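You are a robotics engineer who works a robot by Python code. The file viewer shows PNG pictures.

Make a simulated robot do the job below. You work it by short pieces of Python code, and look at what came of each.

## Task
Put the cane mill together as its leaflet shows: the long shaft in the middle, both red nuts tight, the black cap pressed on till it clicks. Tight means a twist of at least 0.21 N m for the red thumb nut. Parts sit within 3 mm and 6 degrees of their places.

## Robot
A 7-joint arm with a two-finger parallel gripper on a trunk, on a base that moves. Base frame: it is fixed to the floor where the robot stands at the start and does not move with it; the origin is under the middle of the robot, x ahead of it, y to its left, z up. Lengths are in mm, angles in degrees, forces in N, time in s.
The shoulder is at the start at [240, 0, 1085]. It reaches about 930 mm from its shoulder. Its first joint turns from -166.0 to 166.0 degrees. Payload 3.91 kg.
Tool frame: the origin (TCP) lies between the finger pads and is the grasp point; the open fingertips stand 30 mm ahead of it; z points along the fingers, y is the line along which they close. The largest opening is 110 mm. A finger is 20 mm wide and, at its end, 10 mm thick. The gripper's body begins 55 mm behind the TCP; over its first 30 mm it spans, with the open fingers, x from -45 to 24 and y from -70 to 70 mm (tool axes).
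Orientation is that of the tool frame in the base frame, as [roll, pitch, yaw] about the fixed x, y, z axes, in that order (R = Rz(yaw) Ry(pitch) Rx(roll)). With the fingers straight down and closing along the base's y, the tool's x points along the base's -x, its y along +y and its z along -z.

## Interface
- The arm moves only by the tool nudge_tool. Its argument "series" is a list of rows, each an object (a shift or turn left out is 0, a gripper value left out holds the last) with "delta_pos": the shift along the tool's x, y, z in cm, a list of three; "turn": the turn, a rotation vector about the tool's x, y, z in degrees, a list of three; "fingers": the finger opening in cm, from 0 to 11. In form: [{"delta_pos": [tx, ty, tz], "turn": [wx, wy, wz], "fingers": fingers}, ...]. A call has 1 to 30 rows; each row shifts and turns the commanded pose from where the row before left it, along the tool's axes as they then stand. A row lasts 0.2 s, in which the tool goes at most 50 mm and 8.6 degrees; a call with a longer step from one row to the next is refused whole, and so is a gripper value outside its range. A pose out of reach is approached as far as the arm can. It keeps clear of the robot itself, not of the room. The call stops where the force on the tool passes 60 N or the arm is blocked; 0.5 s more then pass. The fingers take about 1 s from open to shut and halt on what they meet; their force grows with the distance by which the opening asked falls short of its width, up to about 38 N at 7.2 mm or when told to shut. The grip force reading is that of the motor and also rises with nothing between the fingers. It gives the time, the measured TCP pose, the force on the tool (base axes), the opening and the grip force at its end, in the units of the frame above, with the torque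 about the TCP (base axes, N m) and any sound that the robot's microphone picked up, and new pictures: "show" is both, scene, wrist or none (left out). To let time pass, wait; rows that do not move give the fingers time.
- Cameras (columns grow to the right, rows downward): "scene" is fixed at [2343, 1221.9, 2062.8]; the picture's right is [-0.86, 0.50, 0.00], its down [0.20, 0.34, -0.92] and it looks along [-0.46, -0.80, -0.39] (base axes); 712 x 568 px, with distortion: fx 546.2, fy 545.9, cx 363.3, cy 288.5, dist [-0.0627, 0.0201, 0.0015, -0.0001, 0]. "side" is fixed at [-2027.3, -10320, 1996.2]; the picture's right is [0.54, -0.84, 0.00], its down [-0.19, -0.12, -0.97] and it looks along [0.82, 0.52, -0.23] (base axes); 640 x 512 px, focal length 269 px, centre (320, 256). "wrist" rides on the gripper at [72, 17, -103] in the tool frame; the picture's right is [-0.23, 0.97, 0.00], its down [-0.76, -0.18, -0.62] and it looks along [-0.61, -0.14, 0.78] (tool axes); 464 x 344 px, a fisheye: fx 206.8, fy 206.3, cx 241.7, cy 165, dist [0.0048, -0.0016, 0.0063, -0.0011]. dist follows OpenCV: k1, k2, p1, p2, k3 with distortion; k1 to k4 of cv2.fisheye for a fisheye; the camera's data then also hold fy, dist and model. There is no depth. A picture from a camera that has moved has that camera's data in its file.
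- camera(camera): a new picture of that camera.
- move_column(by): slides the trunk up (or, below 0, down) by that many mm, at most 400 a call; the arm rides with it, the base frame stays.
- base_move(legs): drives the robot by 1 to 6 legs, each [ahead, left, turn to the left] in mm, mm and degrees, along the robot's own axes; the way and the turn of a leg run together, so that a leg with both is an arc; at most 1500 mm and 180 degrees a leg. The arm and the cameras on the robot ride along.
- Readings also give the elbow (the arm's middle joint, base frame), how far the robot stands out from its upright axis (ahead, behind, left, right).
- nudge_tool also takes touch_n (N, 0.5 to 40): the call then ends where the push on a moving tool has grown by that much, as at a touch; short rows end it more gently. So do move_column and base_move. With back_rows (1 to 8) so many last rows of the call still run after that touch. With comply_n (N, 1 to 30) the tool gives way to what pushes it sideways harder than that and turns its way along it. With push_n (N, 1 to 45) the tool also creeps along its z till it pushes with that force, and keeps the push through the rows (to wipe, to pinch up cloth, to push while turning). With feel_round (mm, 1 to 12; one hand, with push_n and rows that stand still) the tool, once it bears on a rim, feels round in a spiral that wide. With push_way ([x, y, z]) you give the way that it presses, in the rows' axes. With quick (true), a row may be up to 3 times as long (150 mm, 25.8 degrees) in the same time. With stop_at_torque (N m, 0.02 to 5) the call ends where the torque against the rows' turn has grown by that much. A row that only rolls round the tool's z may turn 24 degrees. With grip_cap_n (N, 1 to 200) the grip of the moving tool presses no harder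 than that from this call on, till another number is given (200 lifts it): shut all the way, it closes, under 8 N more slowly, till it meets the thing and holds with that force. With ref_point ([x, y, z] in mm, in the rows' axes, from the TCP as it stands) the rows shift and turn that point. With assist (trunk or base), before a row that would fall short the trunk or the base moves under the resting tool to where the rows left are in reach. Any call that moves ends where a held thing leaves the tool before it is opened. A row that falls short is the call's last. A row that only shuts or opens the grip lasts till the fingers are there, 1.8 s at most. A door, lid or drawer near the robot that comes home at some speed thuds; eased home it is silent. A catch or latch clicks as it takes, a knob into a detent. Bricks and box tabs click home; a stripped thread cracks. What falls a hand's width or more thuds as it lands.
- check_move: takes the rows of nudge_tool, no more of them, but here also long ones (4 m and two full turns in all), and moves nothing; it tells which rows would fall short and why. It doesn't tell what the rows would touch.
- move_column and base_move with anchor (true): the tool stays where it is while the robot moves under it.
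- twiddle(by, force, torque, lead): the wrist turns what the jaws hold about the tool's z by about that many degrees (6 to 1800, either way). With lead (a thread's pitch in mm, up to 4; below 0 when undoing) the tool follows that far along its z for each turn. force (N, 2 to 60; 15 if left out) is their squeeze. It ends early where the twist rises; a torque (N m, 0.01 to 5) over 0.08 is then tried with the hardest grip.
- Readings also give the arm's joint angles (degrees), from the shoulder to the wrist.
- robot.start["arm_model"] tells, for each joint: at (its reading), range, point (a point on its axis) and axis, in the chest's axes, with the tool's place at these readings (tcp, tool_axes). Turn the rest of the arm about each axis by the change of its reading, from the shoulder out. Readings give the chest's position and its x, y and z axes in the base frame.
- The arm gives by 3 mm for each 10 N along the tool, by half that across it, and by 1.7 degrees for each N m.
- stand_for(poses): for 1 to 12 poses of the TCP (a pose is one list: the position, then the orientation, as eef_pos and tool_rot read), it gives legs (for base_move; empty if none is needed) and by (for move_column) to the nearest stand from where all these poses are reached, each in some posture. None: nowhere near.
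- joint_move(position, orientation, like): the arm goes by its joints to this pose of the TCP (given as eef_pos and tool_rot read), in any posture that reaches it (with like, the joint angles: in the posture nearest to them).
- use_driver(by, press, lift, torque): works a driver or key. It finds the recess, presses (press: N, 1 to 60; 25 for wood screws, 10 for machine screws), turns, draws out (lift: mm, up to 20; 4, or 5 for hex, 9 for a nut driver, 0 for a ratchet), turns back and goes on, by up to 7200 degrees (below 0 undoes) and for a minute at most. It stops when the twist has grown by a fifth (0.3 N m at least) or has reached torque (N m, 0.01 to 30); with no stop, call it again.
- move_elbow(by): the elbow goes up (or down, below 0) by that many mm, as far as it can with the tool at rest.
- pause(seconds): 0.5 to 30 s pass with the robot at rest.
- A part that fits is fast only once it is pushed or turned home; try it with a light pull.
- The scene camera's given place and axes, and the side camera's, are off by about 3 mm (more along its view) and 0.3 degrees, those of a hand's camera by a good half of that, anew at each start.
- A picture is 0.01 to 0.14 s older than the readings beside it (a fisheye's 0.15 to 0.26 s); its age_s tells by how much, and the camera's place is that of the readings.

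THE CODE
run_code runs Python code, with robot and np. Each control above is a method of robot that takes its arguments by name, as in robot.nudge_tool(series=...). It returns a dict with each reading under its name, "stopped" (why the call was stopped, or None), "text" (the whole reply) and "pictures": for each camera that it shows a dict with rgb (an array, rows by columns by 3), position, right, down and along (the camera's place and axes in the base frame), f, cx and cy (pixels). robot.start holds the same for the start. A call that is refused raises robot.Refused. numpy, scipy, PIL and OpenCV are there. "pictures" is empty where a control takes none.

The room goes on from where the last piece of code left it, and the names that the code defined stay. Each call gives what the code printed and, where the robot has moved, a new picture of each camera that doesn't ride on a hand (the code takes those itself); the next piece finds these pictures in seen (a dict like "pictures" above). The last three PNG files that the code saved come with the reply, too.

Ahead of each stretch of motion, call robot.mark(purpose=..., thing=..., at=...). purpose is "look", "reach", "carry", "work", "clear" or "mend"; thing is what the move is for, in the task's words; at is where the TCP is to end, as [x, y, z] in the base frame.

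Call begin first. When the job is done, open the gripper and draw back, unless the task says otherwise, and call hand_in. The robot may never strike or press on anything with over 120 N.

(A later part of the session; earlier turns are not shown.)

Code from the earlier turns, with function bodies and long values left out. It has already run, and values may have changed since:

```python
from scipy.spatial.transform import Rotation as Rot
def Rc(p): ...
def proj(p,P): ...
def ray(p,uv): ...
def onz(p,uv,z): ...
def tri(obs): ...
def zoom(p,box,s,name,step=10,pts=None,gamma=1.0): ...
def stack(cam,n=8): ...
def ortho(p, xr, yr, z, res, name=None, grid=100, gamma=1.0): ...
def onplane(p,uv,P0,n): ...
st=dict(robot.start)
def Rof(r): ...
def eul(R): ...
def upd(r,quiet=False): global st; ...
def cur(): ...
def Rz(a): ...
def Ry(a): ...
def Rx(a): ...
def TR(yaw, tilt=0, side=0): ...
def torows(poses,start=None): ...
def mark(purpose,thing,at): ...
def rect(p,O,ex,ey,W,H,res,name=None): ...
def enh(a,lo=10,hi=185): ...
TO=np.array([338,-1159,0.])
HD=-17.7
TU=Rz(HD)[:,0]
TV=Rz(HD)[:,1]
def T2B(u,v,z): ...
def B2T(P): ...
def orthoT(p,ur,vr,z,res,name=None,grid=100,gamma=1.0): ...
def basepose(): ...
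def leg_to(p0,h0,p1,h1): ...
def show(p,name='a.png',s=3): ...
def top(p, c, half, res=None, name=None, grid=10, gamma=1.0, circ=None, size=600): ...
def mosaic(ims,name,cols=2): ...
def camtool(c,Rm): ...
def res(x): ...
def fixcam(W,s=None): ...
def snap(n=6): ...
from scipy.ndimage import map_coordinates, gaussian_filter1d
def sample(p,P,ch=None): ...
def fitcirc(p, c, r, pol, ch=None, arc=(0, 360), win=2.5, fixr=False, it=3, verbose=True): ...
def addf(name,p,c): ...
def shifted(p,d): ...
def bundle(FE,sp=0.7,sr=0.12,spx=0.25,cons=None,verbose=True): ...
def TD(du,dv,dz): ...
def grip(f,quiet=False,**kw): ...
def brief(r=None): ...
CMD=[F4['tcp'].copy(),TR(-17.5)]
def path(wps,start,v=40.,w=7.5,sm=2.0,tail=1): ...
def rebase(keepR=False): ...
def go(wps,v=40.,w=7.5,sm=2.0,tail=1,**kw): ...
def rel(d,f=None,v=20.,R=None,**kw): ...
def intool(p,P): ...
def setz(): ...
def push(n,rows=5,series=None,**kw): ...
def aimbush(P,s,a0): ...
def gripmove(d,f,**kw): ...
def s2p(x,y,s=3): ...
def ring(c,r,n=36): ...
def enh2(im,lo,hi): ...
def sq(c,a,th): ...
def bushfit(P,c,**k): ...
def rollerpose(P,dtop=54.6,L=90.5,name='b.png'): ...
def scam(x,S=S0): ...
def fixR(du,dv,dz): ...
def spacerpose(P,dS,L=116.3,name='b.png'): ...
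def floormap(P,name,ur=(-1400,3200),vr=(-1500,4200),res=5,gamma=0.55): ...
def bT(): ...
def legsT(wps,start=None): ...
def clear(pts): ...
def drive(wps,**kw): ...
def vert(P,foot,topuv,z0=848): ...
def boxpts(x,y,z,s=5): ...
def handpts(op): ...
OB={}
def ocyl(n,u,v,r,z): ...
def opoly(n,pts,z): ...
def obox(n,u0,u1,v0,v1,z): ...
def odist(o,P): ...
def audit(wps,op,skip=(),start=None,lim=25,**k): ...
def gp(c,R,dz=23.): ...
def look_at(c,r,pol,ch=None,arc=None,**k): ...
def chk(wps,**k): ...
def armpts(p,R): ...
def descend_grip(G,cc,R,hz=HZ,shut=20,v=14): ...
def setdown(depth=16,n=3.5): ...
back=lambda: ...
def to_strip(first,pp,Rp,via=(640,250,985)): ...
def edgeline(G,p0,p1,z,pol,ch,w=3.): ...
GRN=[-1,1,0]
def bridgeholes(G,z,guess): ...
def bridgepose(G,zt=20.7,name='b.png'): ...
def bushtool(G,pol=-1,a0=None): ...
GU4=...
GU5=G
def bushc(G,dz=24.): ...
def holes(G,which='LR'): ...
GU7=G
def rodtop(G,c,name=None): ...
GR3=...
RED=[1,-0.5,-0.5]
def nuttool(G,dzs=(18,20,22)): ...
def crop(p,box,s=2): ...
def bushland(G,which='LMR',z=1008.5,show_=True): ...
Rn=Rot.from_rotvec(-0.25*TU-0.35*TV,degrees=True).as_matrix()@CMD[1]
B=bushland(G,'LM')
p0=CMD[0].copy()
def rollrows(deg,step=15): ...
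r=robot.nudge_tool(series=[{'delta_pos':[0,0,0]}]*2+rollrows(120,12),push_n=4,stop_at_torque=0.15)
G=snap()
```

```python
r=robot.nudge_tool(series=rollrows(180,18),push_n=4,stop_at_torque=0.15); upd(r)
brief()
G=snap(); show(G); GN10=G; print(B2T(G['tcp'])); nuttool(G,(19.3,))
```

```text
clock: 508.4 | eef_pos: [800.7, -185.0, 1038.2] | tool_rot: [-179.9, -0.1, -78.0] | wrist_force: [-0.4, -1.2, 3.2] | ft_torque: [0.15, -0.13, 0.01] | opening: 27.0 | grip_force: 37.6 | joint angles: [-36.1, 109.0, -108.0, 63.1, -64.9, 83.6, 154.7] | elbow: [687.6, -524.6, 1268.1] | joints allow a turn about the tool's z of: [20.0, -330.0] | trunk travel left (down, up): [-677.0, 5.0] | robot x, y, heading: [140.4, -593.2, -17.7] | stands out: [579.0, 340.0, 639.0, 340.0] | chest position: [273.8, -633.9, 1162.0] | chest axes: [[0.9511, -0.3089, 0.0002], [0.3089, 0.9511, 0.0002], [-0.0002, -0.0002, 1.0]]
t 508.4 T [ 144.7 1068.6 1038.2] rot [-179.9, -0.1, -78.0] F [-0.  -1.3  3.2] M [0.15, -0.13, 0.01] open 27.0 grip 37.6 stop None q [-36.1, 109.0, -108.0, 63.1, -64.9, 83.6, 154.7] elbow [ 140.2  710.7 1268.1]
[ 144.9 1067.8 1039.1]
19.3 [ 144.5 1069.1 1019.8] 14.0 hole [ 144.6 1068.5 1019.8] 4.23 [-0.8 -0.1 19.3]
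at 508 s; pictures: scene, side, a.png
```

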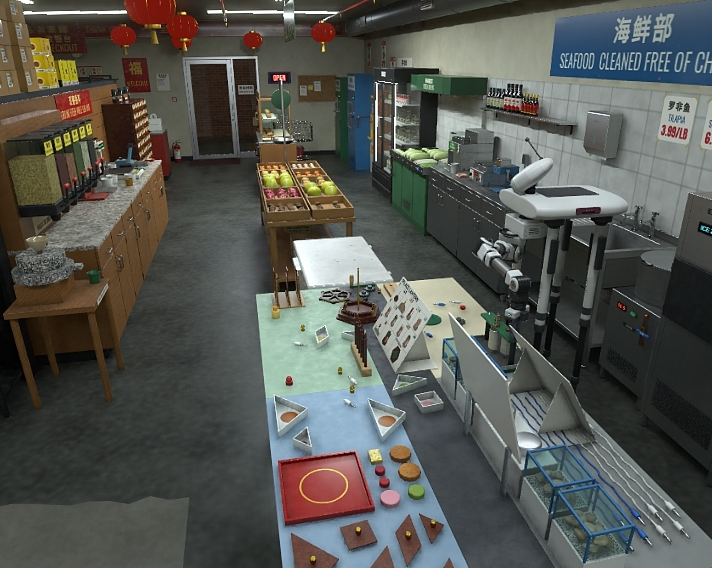

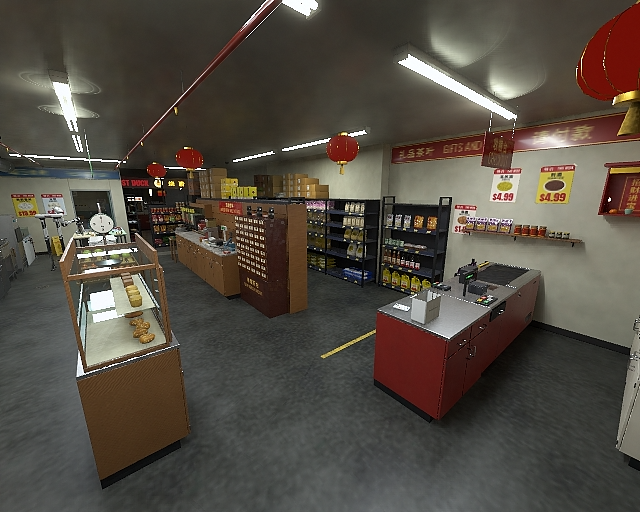

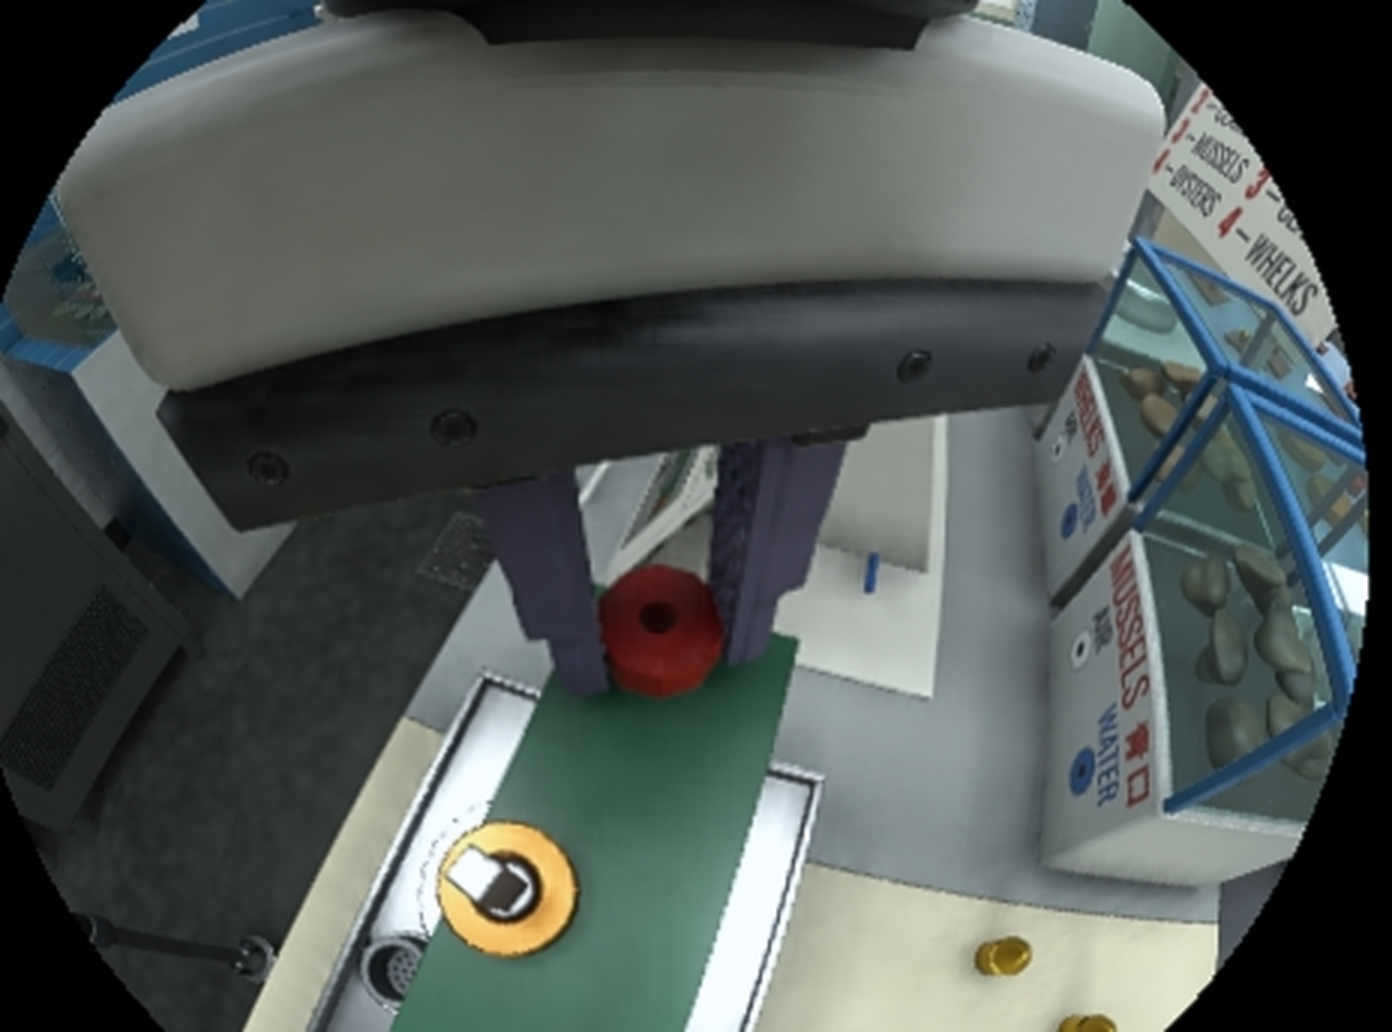

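```python
r=robot.twiddle(by=1200,force=15,torque=0.3,lead=2.2); upd(r)
brief()
G=snap(); show(G); GN11=G; print(B2T(G['tcp'])); nuttool(G,(18,20,22))
```

```text
clock: 575.3 | eef_pos: [800.0, -185.2, 1035.3] | tool_rot: [-180.0, 0.4, -77.8] | wrist_force: [-0.1, -0.2, -0.5] | mean force: [0.12, 0.2, 0.08] | ft_torque: [0.02, -0.01, -0.04] | opening: 42.3 | grip_force: 0.1 | joint angles: [-35.0, 106.3, -103.6, 63.6, -69.2, 85.2, 155.6] | elbow: [692.9, -532.7, 1255.0] | trunk travel left (down, up): [-677.0, 5.0] | robot x, y, heading: [140.4, -593.2, -17.7] | stands out: [583.0, 340.0, 639.0, 340.0] | chest position: [274.0, -633.8, 1162.1] | chest axes: [[0.9511, -0.3089, 0.0], [0.3089, 0.9511, 0.0], [0.0, 0.0, 1.0]] | fingers rolled: 1080.0 | strokes: 7
t 575.3 T [ 144.1 1068.2 1035.3] rot [-180.0, 0.4, -77.8] F [-0.  -0.2 -0.5] M [0.02, -0.01, -0.04] open 42.3 grip 0.1 stop None q [-35.0, 106.3, -103.6, 63.6, -69.2, 85.2, 155.6] elbow [ 147.7  704.6 1255. ]
[ 144.9 1067.8 1035.7]
18 [ 145.  1067.7 1017.7] 14.33 hole [ 145.1 1067.9 1017.7] 4.23 [ 0.1 -0.1 18. ]
20 [ 144.6 1068.9 1015.7] 14.57 hole [ 144.7 1069.  1015.7] 4.3 [-1.  -0.4 20. ]
22 [ 144.2 1070.1 1013.7] 14.81 hole [ 144.3 1070.2 1013.7] 4.37 [-2.2 -0.7 22. ]
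at 575 s; pictures: scene, side, a.png
```

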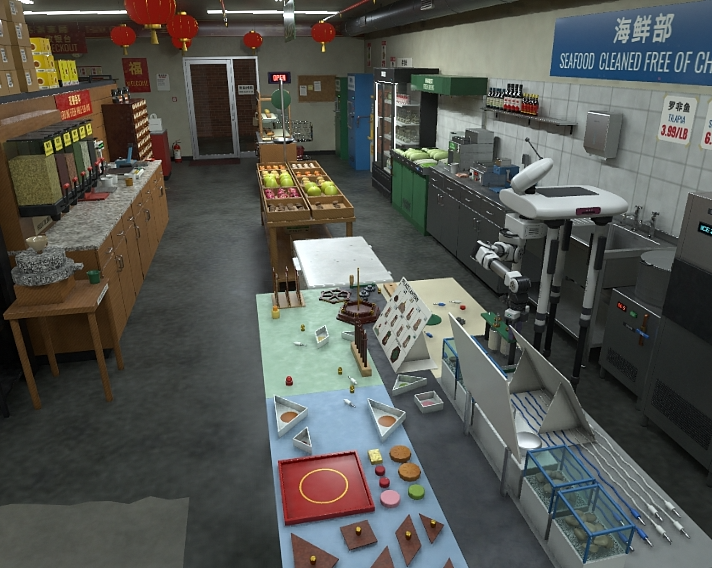

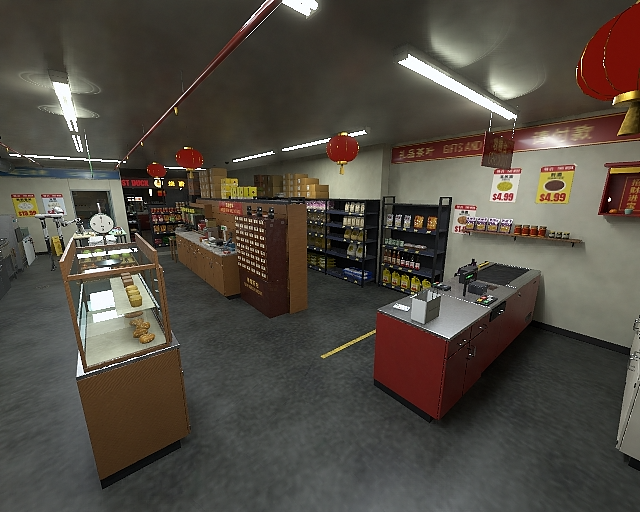

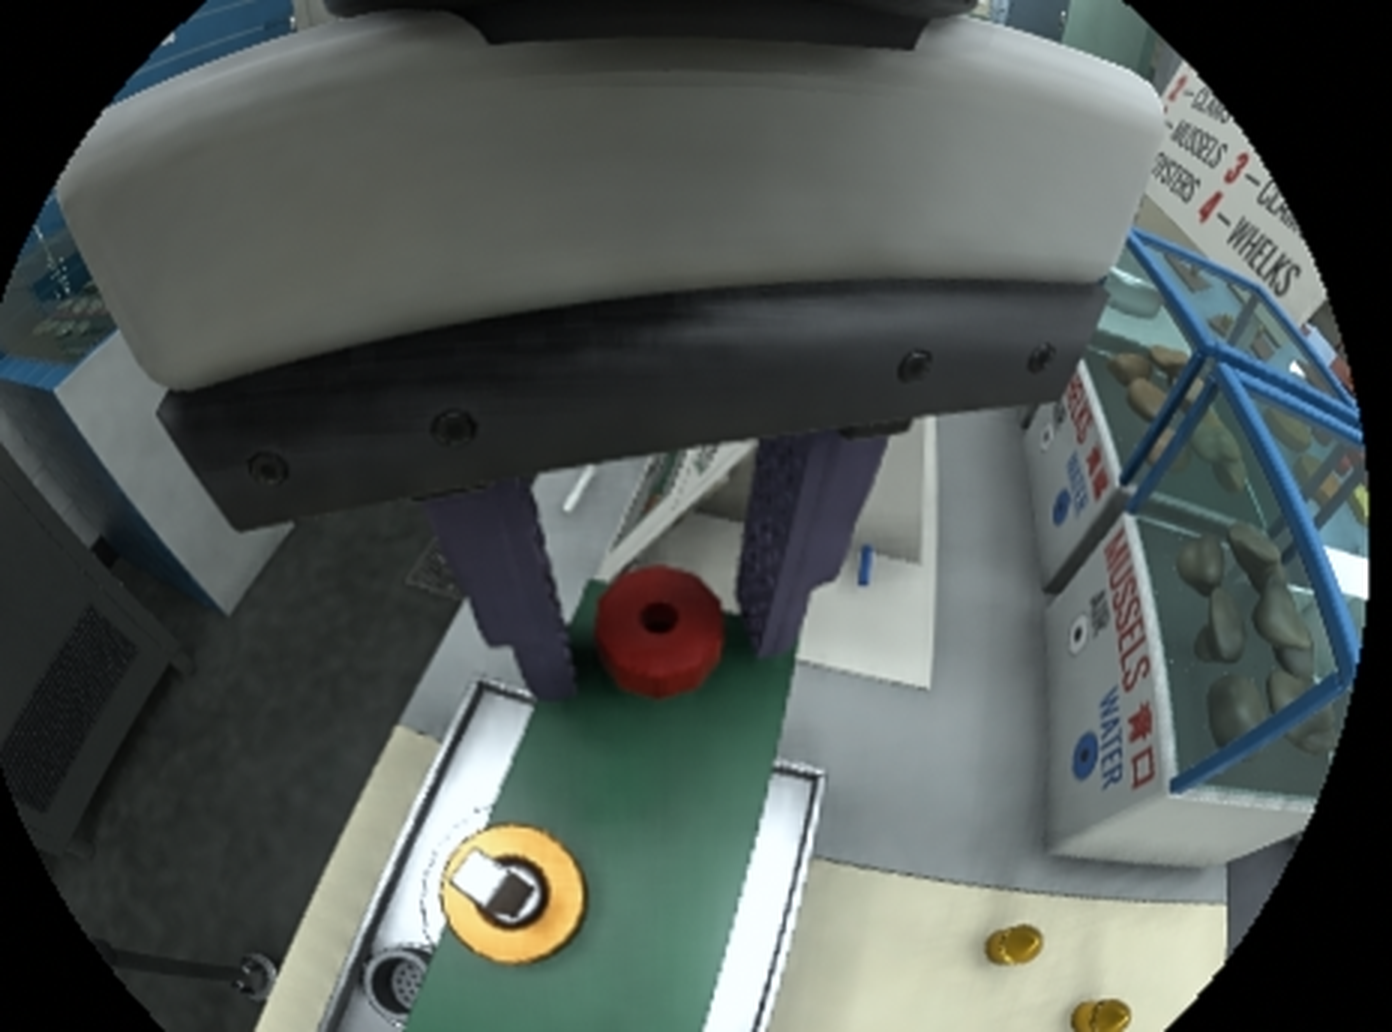

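```python
r=robot.twiddle(by=1000,force=15,torque=0.3,lead=1.25); upd(r)
brief()
G=snap(); show(G); GN12=G; print(B2T(G['tcp'])); nuttool(G,(18,20,22))
```

```text
clock: 604.0 | eef_pos: [801.0, -185.1, 1035.0] | tool_rot: [179.9, -0.3, 15.2] | wrist_force: [-0.4, -0.9, -0.5] | mean force: [-0.15, 0.03, -0.09] | ft_torque: [0.03, -0.01, -0.02] | opening: 41.8 | grip_force: 0.1 | joint angles: [-34.4, 102.6, -97.4, 63.5, -75.6, 89.0, 63.9] | elbow: [698.9, -532.6, 1236.7] | trunk travel left (down, up): [-677.0, 5.0] | robot x, y, heading: [140.4, -593.2, -17.7] | stands out: [597.0, 340.0, 650.0, 340.0] | chest position: [274.0, -633.8, 1162.1] | chest axes: [[0.9511, -0.3089, 0.0], [0.3089, 0.9511, 0.0], [0.0, 0.0, 1.0]] | fingers rolled: 84.0 | strokes: 4 | stopped: the twist at the wrist rose to the torque asked for
t 604.0 T [ 145.  1068.6 1035. ] rot [179.9, -0.3, 15.2] F [-0.1 -1.  -0.5] M [0.03, -0.01, -0.02] open 41.8 grip 0.1 stop the twist at the wrist rose to the torque asked for q [-34.4, 102.6, -97.4, 63.5, -75.6, 89.0, 63.9] elbow [ 153.4  706.5 1236.7]
[ 145.1 1068.3 1035.5]
18 [ 145.1 1068.1 1017.5] 14.58 hole [ 145.  1068.2 1017.5] 4.47 [-0.2  0.  18. ]
20 [ 144.  1067.7 1015.5] 14.82 hole [ 143.9 1067.8 1015.5] 4.54 [-1.4 -0.2 20. ]
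22 [ 142.8 1067.2 1013.5] 15.07 hole [ 142.7 1067.4 1013.5] 4.62 [-2.6 -0.5 22. ]
at 604 s; pictures: scene, side, a.png
```

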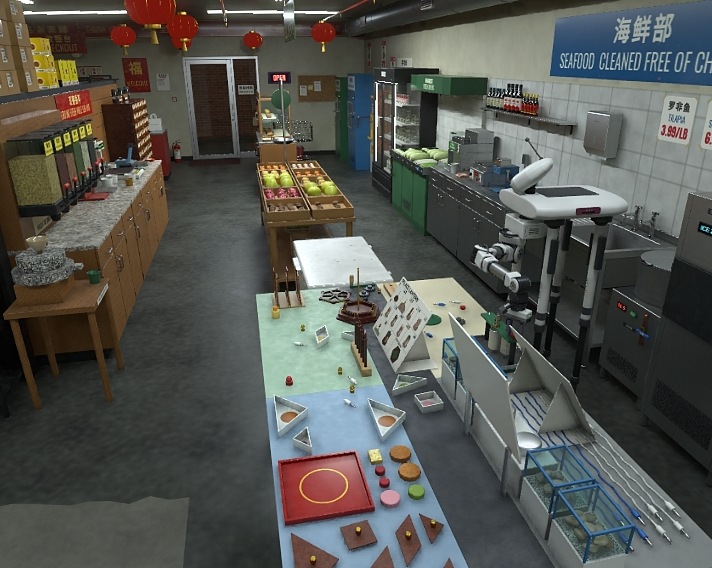

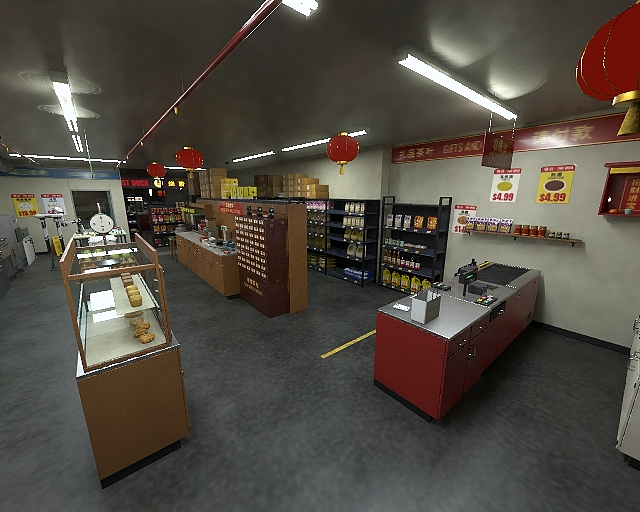

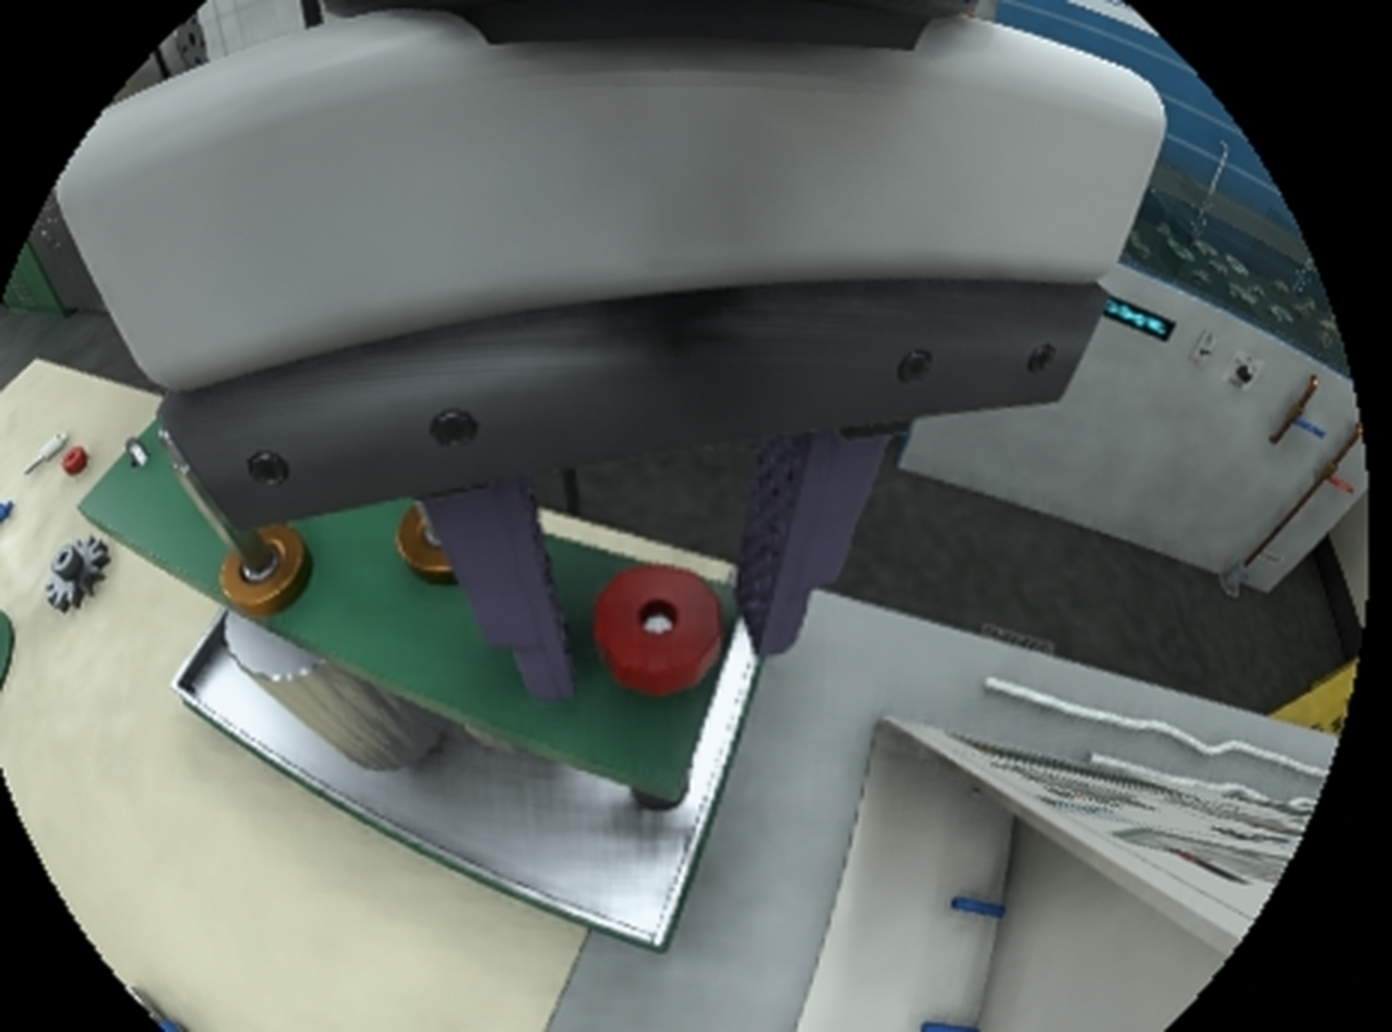

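```python
del OB['rodL']; ocyl('nutL',144.5,1068,15,1017)
CMD[0]=G['tcp'].copy(); CMD[1]=G['R'].copy()
ps0=np.degrees(np.arctan2(-CMD[1][:,0]@TV,-CMD[1][:,0]@TU)); print(ps0)
Rk=TR(HD-20,0)
wps=[(CMD[0]+TD(0,0,45),None,None,25),(T2B(145,1045,1120),TR(HD-140,0)),(T2B(190,800,1115),TR(HD-90,0)),(T2B(195,560,1010),TR(HD-40,0)),(T2B(179,450,935),Rk,None,30)]
audit(wps,42); chk(wps)
mark('reach','second red thumb nut',T2B(113,450,883))
go(wps)
drive([(-425,479,0)])
G,cc=look_at((113,450,863),14.6,-1,RED,arc=80,fixr=True,win=6)
print(B2T(G['tcp'])); c2,_=fitcirc(G,cc,4.2,1); GM1=G
```

```text
-147.18115255507726
rows 24 max stretch 652 {('bridge', 'hand'): (12, 0), ('mill leaflet lo', 'hand'): (24, 0), ('nutL', 'hand'): (6, 0)}
in reach
t 609.0 T [177.4 449.9 936.4] rot [179.9, -0.3, 142.2] F [ 0.3 -0.2  1. ] M [0.01, 0.02, -0.02] open 41.8 grip 0.1 stop None q [76.9, 85.1, -92.5, 142.2, -94.7, 92.2, -94.9] elbow [  -7.4  137.3 1131.6]
   err [-1.6 -0.1  1.4] [ 0.2  0.2 -0.1]
[[-64.7, 0.1, 0.0]] {'table': 21, 'cooler': 504, 'fruit': 2032, 'side table': 2232, 'herbs': 2507, 'sink': 295}
base [-421.5  482.2   -0.4] chest heading -0.26
t 610.3 T [114.4 450.7 937.9] rot [179.9, -0.2, 142.2] F [-0.2 -0.3  0. ] M [0.0, 0.03, 0.0] open 41.8 grip 0.1 stop None q [76.8, 85.2, -92.5, 142.2, -94.7, 92.2, -94.7] elbow [ -68.7  139.  1133.2]
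circle [112.  451.3 863. ] r 14.60 rms 0.17 n 32
[113.6 450.4 938.4]
circle [111.8 451.5 863. ] r 4.42 rms 0.10 n 72
at 610 s; pictures: scene, side, b.png, a.png
```

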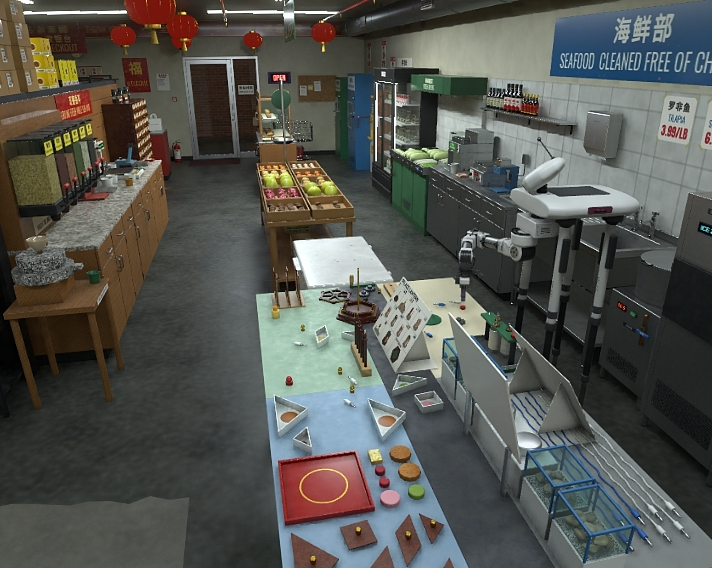

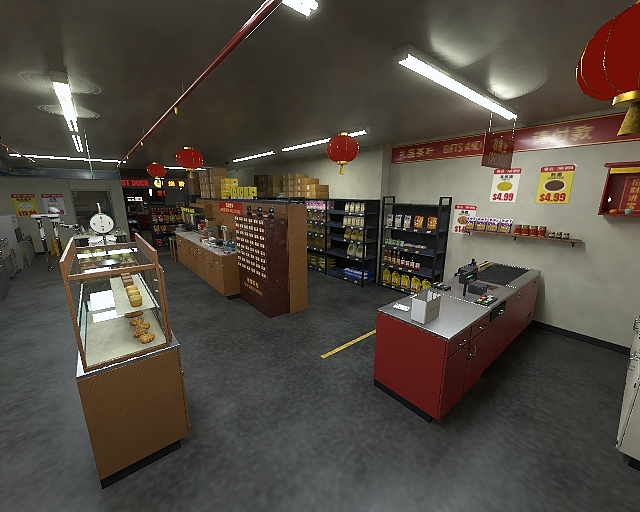

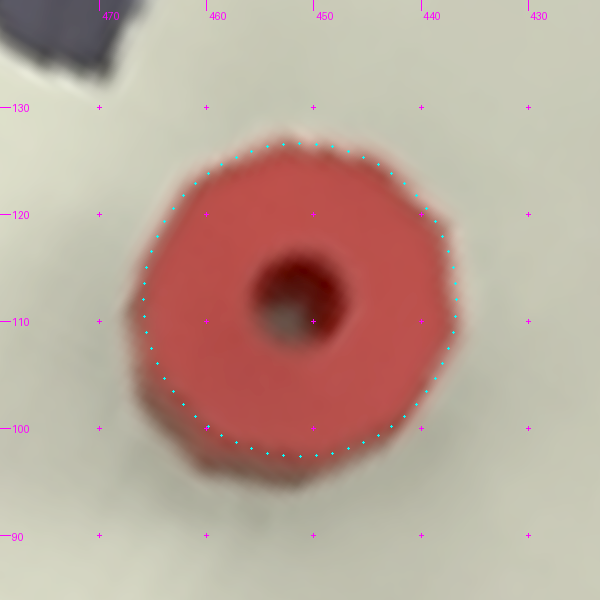

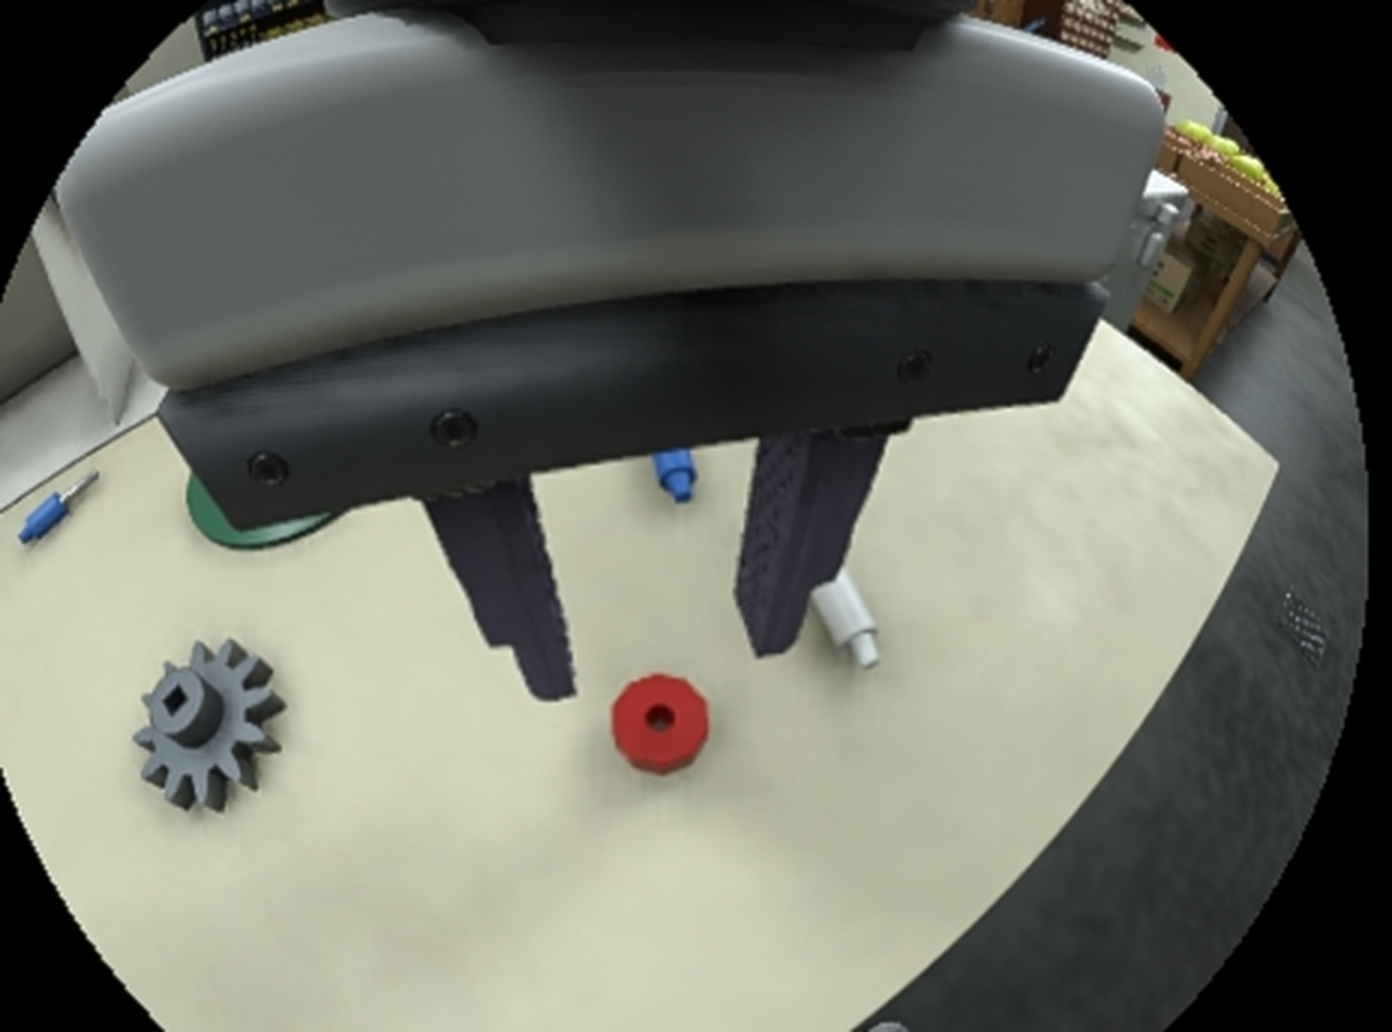

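```python
def polyphase(G,c,r,pol,ch,arc,ns=(8,10,12)):
    an=np.radians(np.arange(arc[0],arc[1],2.)); rs=r+np.arange(-2.5,2.5,0.05)
    P=TO+(c[0]+np.cos(an)[:,None]*rs)[...,None]*TU+(c[1]+np.sin(an)[:,None]*rs)[...,None]*TV+np.array([0,0,c[2]])
    g=gaussian_filter1d(sample(G,P,ch),6,axis=1,order=1,mode='nearest')*pol; rr=rs[g.argmax(1)]
    for n in ns:
        A=np.stack([np.ones_like(an),np.cos(an),np.sin(an),np.cos(n*an),np.sin(n*an)],1); x=np.linalg.lstsq(A,rr,rcond=None)[0]
        print(n,'amp %.2f'%np.hypot(x[3],x[4]),'corner at %.1f'%(np.degrees(np.arctan2(x[4],x[3]))/n),'r %.2f'%x[0])
polyphase(G,cc,14.6,-1,RED,(-120,90))
CMD[0]=G['tcp'].copy()
chk([(T2B(112,451.4,882),TR(HD-32,0))])
```

```text
8 amp 0.07 corner at -9.1 r 14.68
10 amp 0.22 corner at 7.3 r 14.67
12 amp 0.05 corner at -6.6 r 14.68
in reach
at 610 s; pictures: scene, side
```

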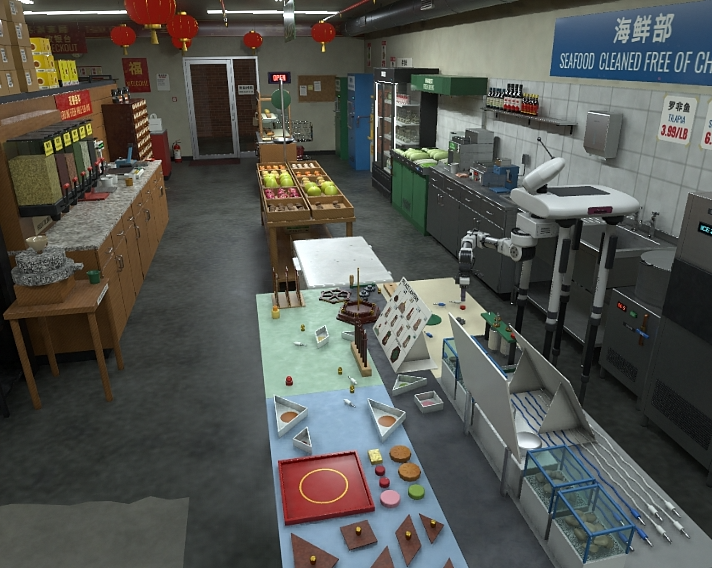

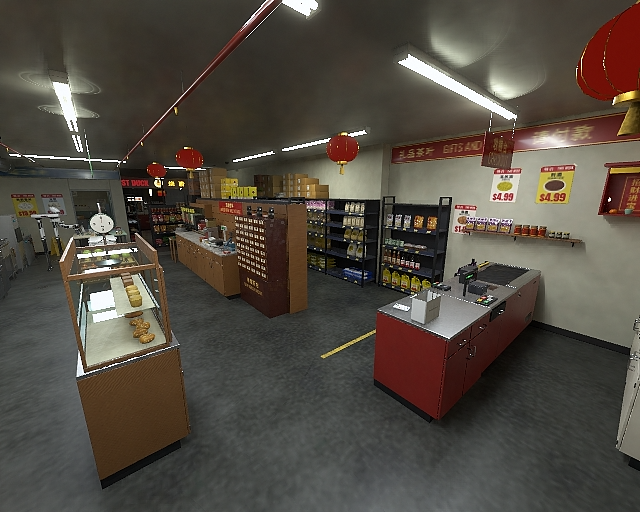

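```python
Rk=TR(HD+7.3,0)
wps=[(T2B(112,451.4,900),Rk,None,14),(T2B(112,451.4,884),Rk,None,7)]
chk(wps); go(wps,tail=1)
G=snap(); show(G); print(B2T(G['tcp'])); GM2=G; nuttool(G)
```

```text
in reach
t 612.2 T [111.6 452.9 882.2] rot [180.0, -0.4, 169.7] F [0.5 0.1 0. ] M [-0.01, 0.01, 0.0] open 41.8 grip 0.0 stop None q [76.5, 83.4, -102.7, 141.0, -103.6, 87.3, -122.1] elbow [ -69.3  140.7 1112.8]
   err [-0.4  1.5 -1.8] [-0.1  0.4  0.1]
[111.  452.6 883.2]
18 [109.8 452.3 865.2] 14.21 hole [109.8 452.3 865.2] 4.2 [ 1.  -0.1 18. ]
20 [110.9 452.2 863.2] 14.43 hole [111.  452.2 863.2] 4.26 [-0.1 -0.4 20. ]
22 [112.1 452.1 861.2] 14.66 hole [112.2 452.1 861.2] 4.33 [-1.3 -0.6 22. ]
at 612 s; pictures: scene, side, a.png
```

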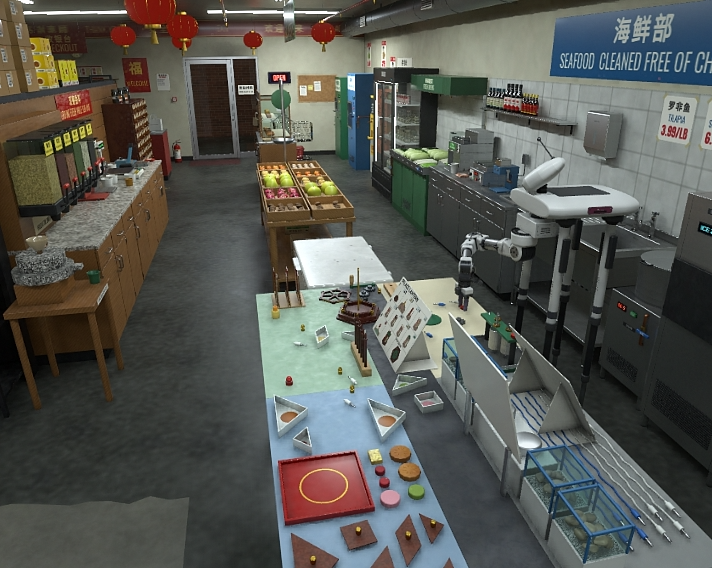

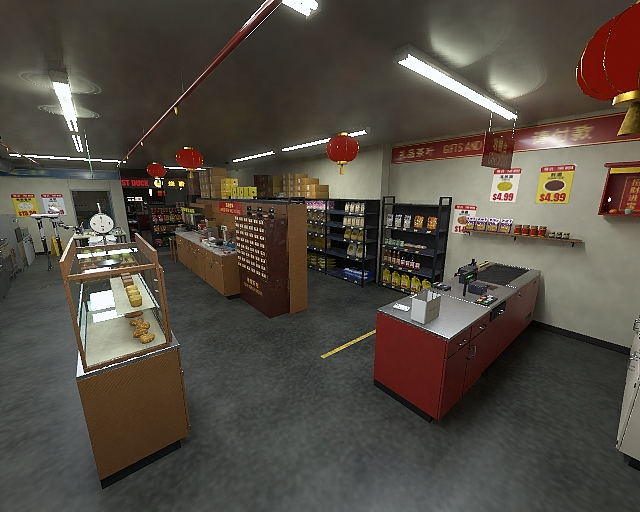

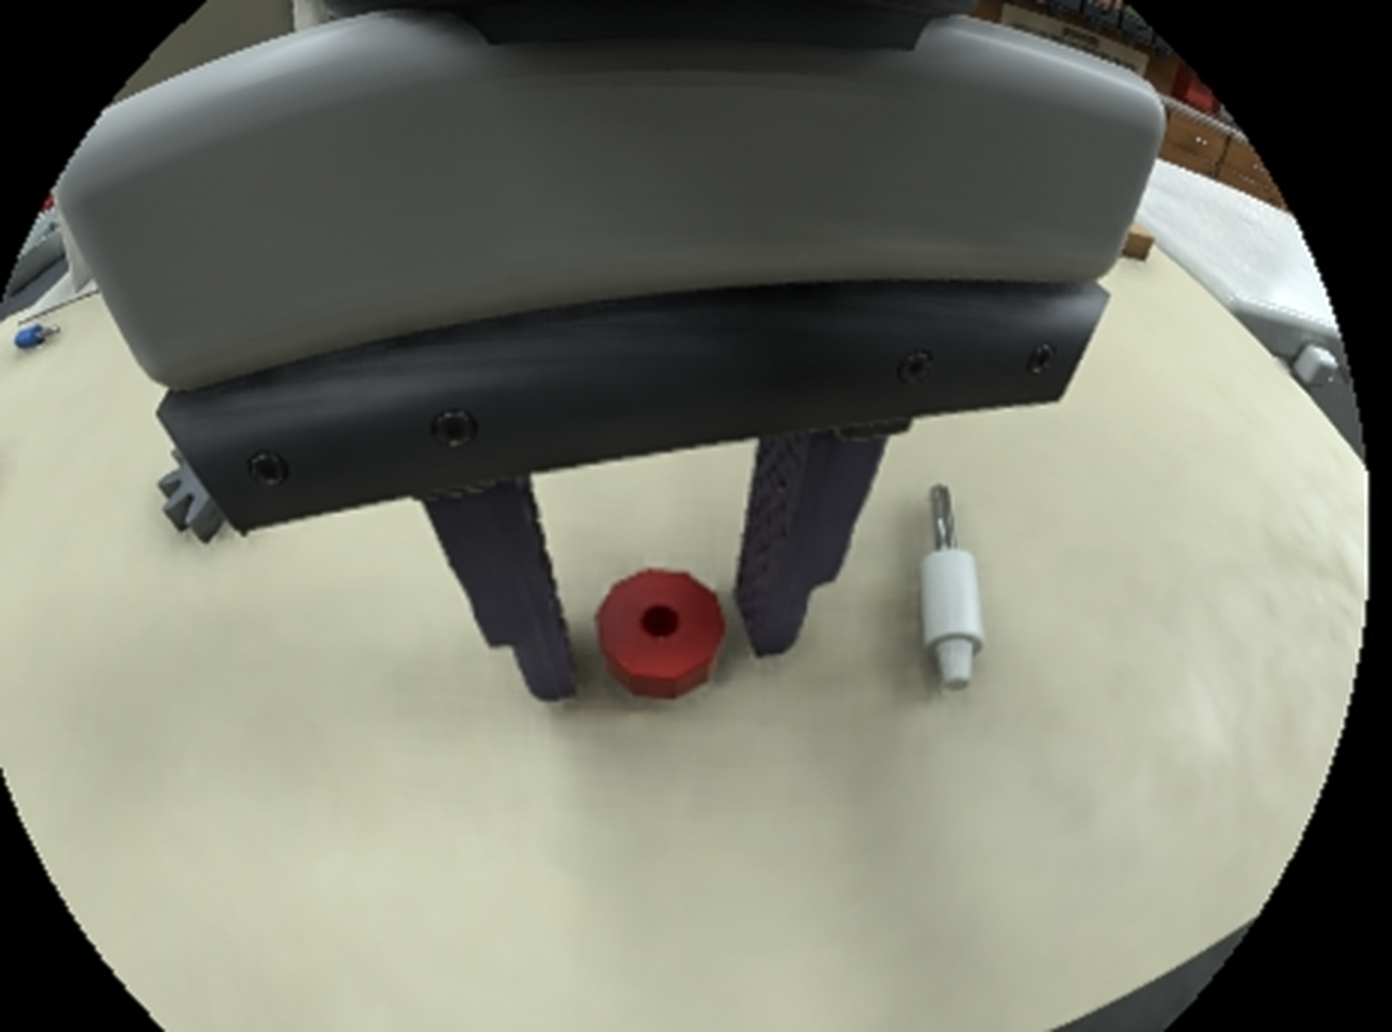

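```python
gripmove((0.3,-0.3,-0.8),20)
G=snap(); print(B2T(G['tcp'])); GM3=G; nuttool(G)
if 24<st['opening']<31:
    del OB['nutN']
    CMD[0]=G['tcp'].copy()
    Rm=TR(HD+75,0)
    wps=[(CMD[0]+TD(2,0,45),None,None,25),(T2B(140,560,1020),TR(HD+30,0)),(T2B(143,740,1085),TR(HD+62,0)),(T2B(145,815,1088),Rm,None,30),(T2B(146.5,832,1066),Rm,None,14)]
    audit(wps,28); chk(wps)
    mark('carry','second red thumb nut',T2B(146.5,832.2,1040))
    go(wps)
    G=snap(); show(G); GM4=G; print(B2T(G['tcp'])); nuttool(G,(19.7,))
    mosaic([top(G,(146.5,832.2,1011.5),14,size=500,grid=5,gamma=0.7),top(G,(146.5,832.2,1000.3),14,size=500,grid=5,gamma=0.7)],'b.png')
```

```text
t 613.8 T [111.6 452.9 882.2] rot [180.0, -0.4, 169.7] F [-0.1 -0.6  1. ] M [0.0, 0.04, 0.01] open 28.8 grip 33.1 stop None q [76.5, 83.4, -102.7, 141.0, -103.6, 87.3, -122.0] elbow [ -69.3  140.7 1112.8]
[111.  452.6 883.1]
18 [110.9 452.5 865.1] 14.51 hole [111.1 452.6 865.1] 4.27 [-0.3 -0.  18. ]
20 [112.1 452.5 863.1] 14.77 hole [112.3 452.5 863.1] 4.34 [-1.4 -0.3 20. ]
22 [113.3 452.4 861.1] 15.0 hole [113.5 452.4 861.1] 4.41 [-2.6 -0.5 22. ]
rows 18 max stretch 494 {}
in reach
t 617.5 T [ 149.7  830.4 1067.4] rot [179.8, 0.1, -122.8] F [-0.2  0.2  0.2] M [0.01, -0.02, 0.0] open 28.8 grip 33.8 stop None q [6.6, 97.8, -80.1, 104.9, -79.6, 97.2, -155.5] elbow [ 173.9  473.6 1219.3]
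   err [ 3.2 -1.6  1.4] [ 0.1  0.2 -0.1]
[ 150.   829.2 1068. ]
19.7 [ 150.7  830.7 1048.3] 14.43 hole [ 150.5  830.3 1048.3] 4.56 [-1.2 -0.2 19.7]
at 618 s; pictures: scene, side, a.png, b.png
```

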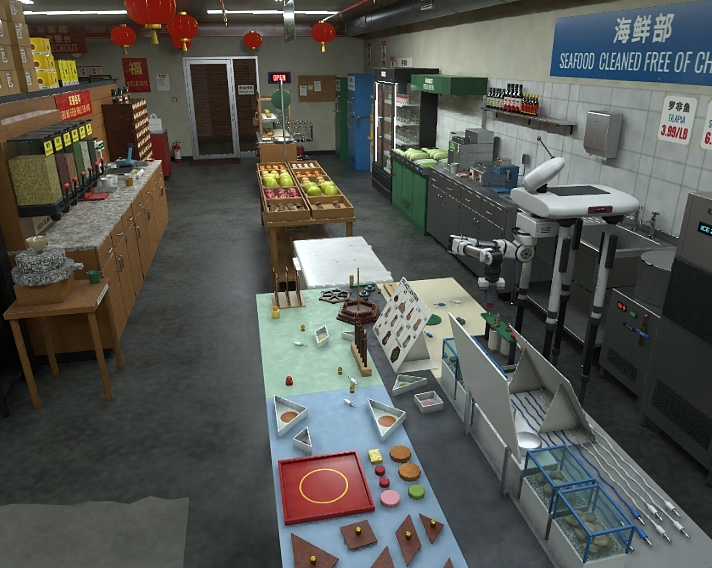

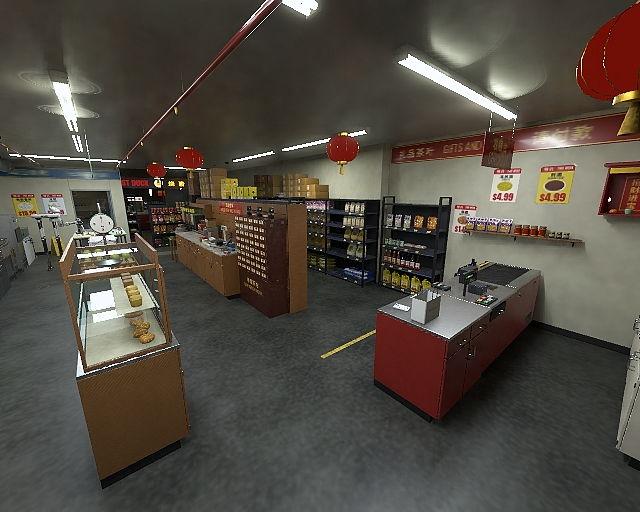

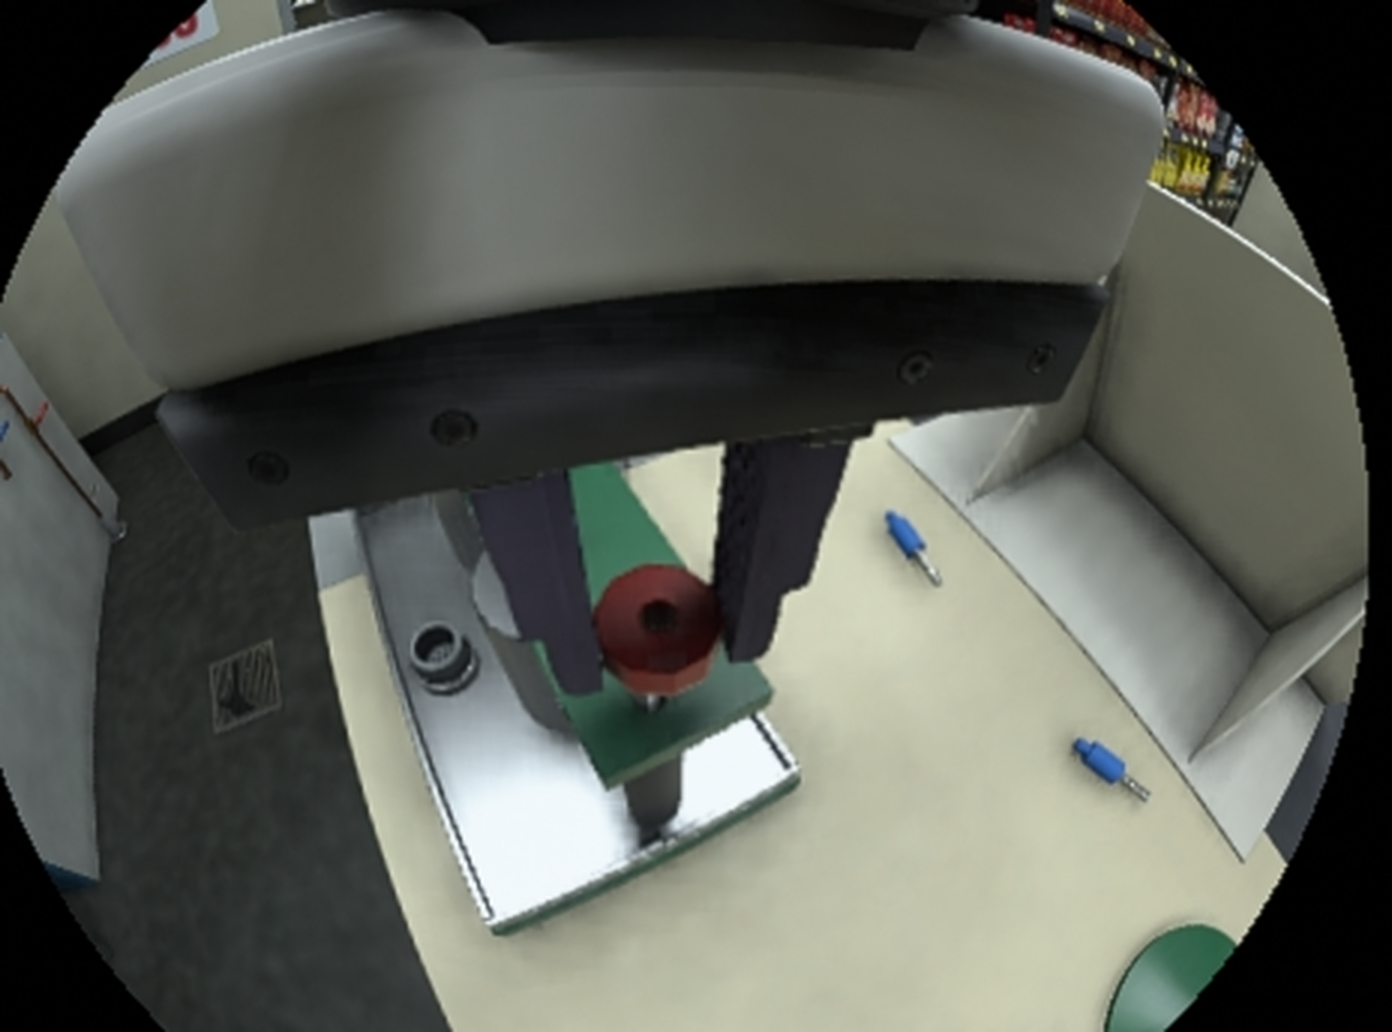

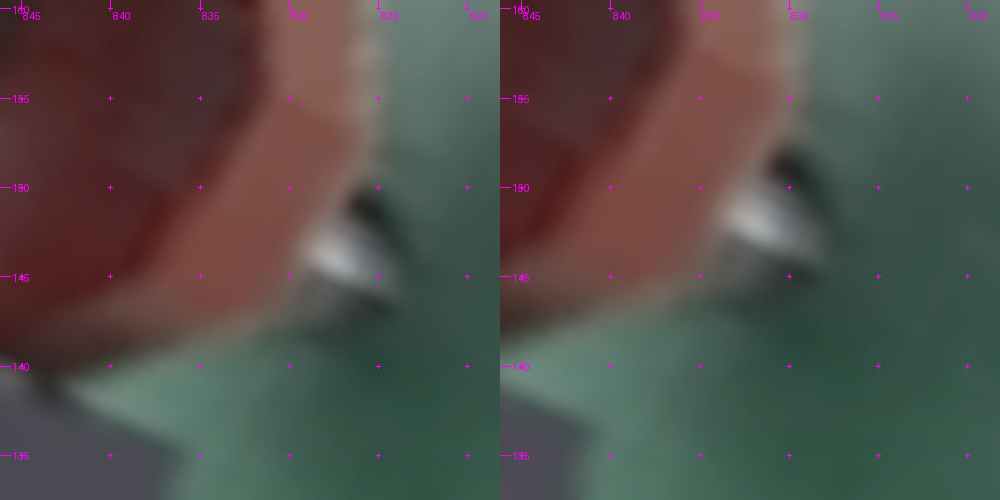

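```python
def bridge_end(G,z=1000.5,name=None):
    a=edgeline(G,(123,819),(122.7,838),z,-1,GRN,w=3); b=edgeline(G,(181,819),(180.8,832),z,1,GRN,w=3)
    e=edgeline(G,(128,815),(176,815.6),z,1,None,w=3)
    print('near',np.round(a[0],1),np.round(a[1],1),'far',np.round(b[0],1),np.round(b[1],1),'end',np.round(e[0],1),np.round(e[1],1))
    return top(G,(150,830,z),38,size=600,grid=5,gamma=0.8)
ims=[bridge_end(p) for p in (GM4,GU5)]
mosaic(ims,'b.png')
for p in (GU4,GU5,GU7,GR3): print(fitcirc(p,(147,832.2,1011.5),3.2,-1,[1,-0.3,0.3],win=2,verbose=False,arc=(-160,20),fixr=True))
```

```text
near [124.6 819. ] [124. 838.] far [181.8 819. ] [181. 832.] end [128.  811.7] [176.  817.2]
near [124.1 819. ] [124.1 838. ] far [182.2 819. ] [181.5 832. ] end [128.  816.1] [176.  816.9]
(array([ 146.7,  831.9, 1011.5]), 3.2)
(array([ 147. ,  830.7, 1011.5]), 3.2)
(array([ 147.4,  829.8, 1011.5]), 3.2)
(array([ 146.4,  833.2, 1011.5]), 3.2)
at 618 s; pictures: b.png
```

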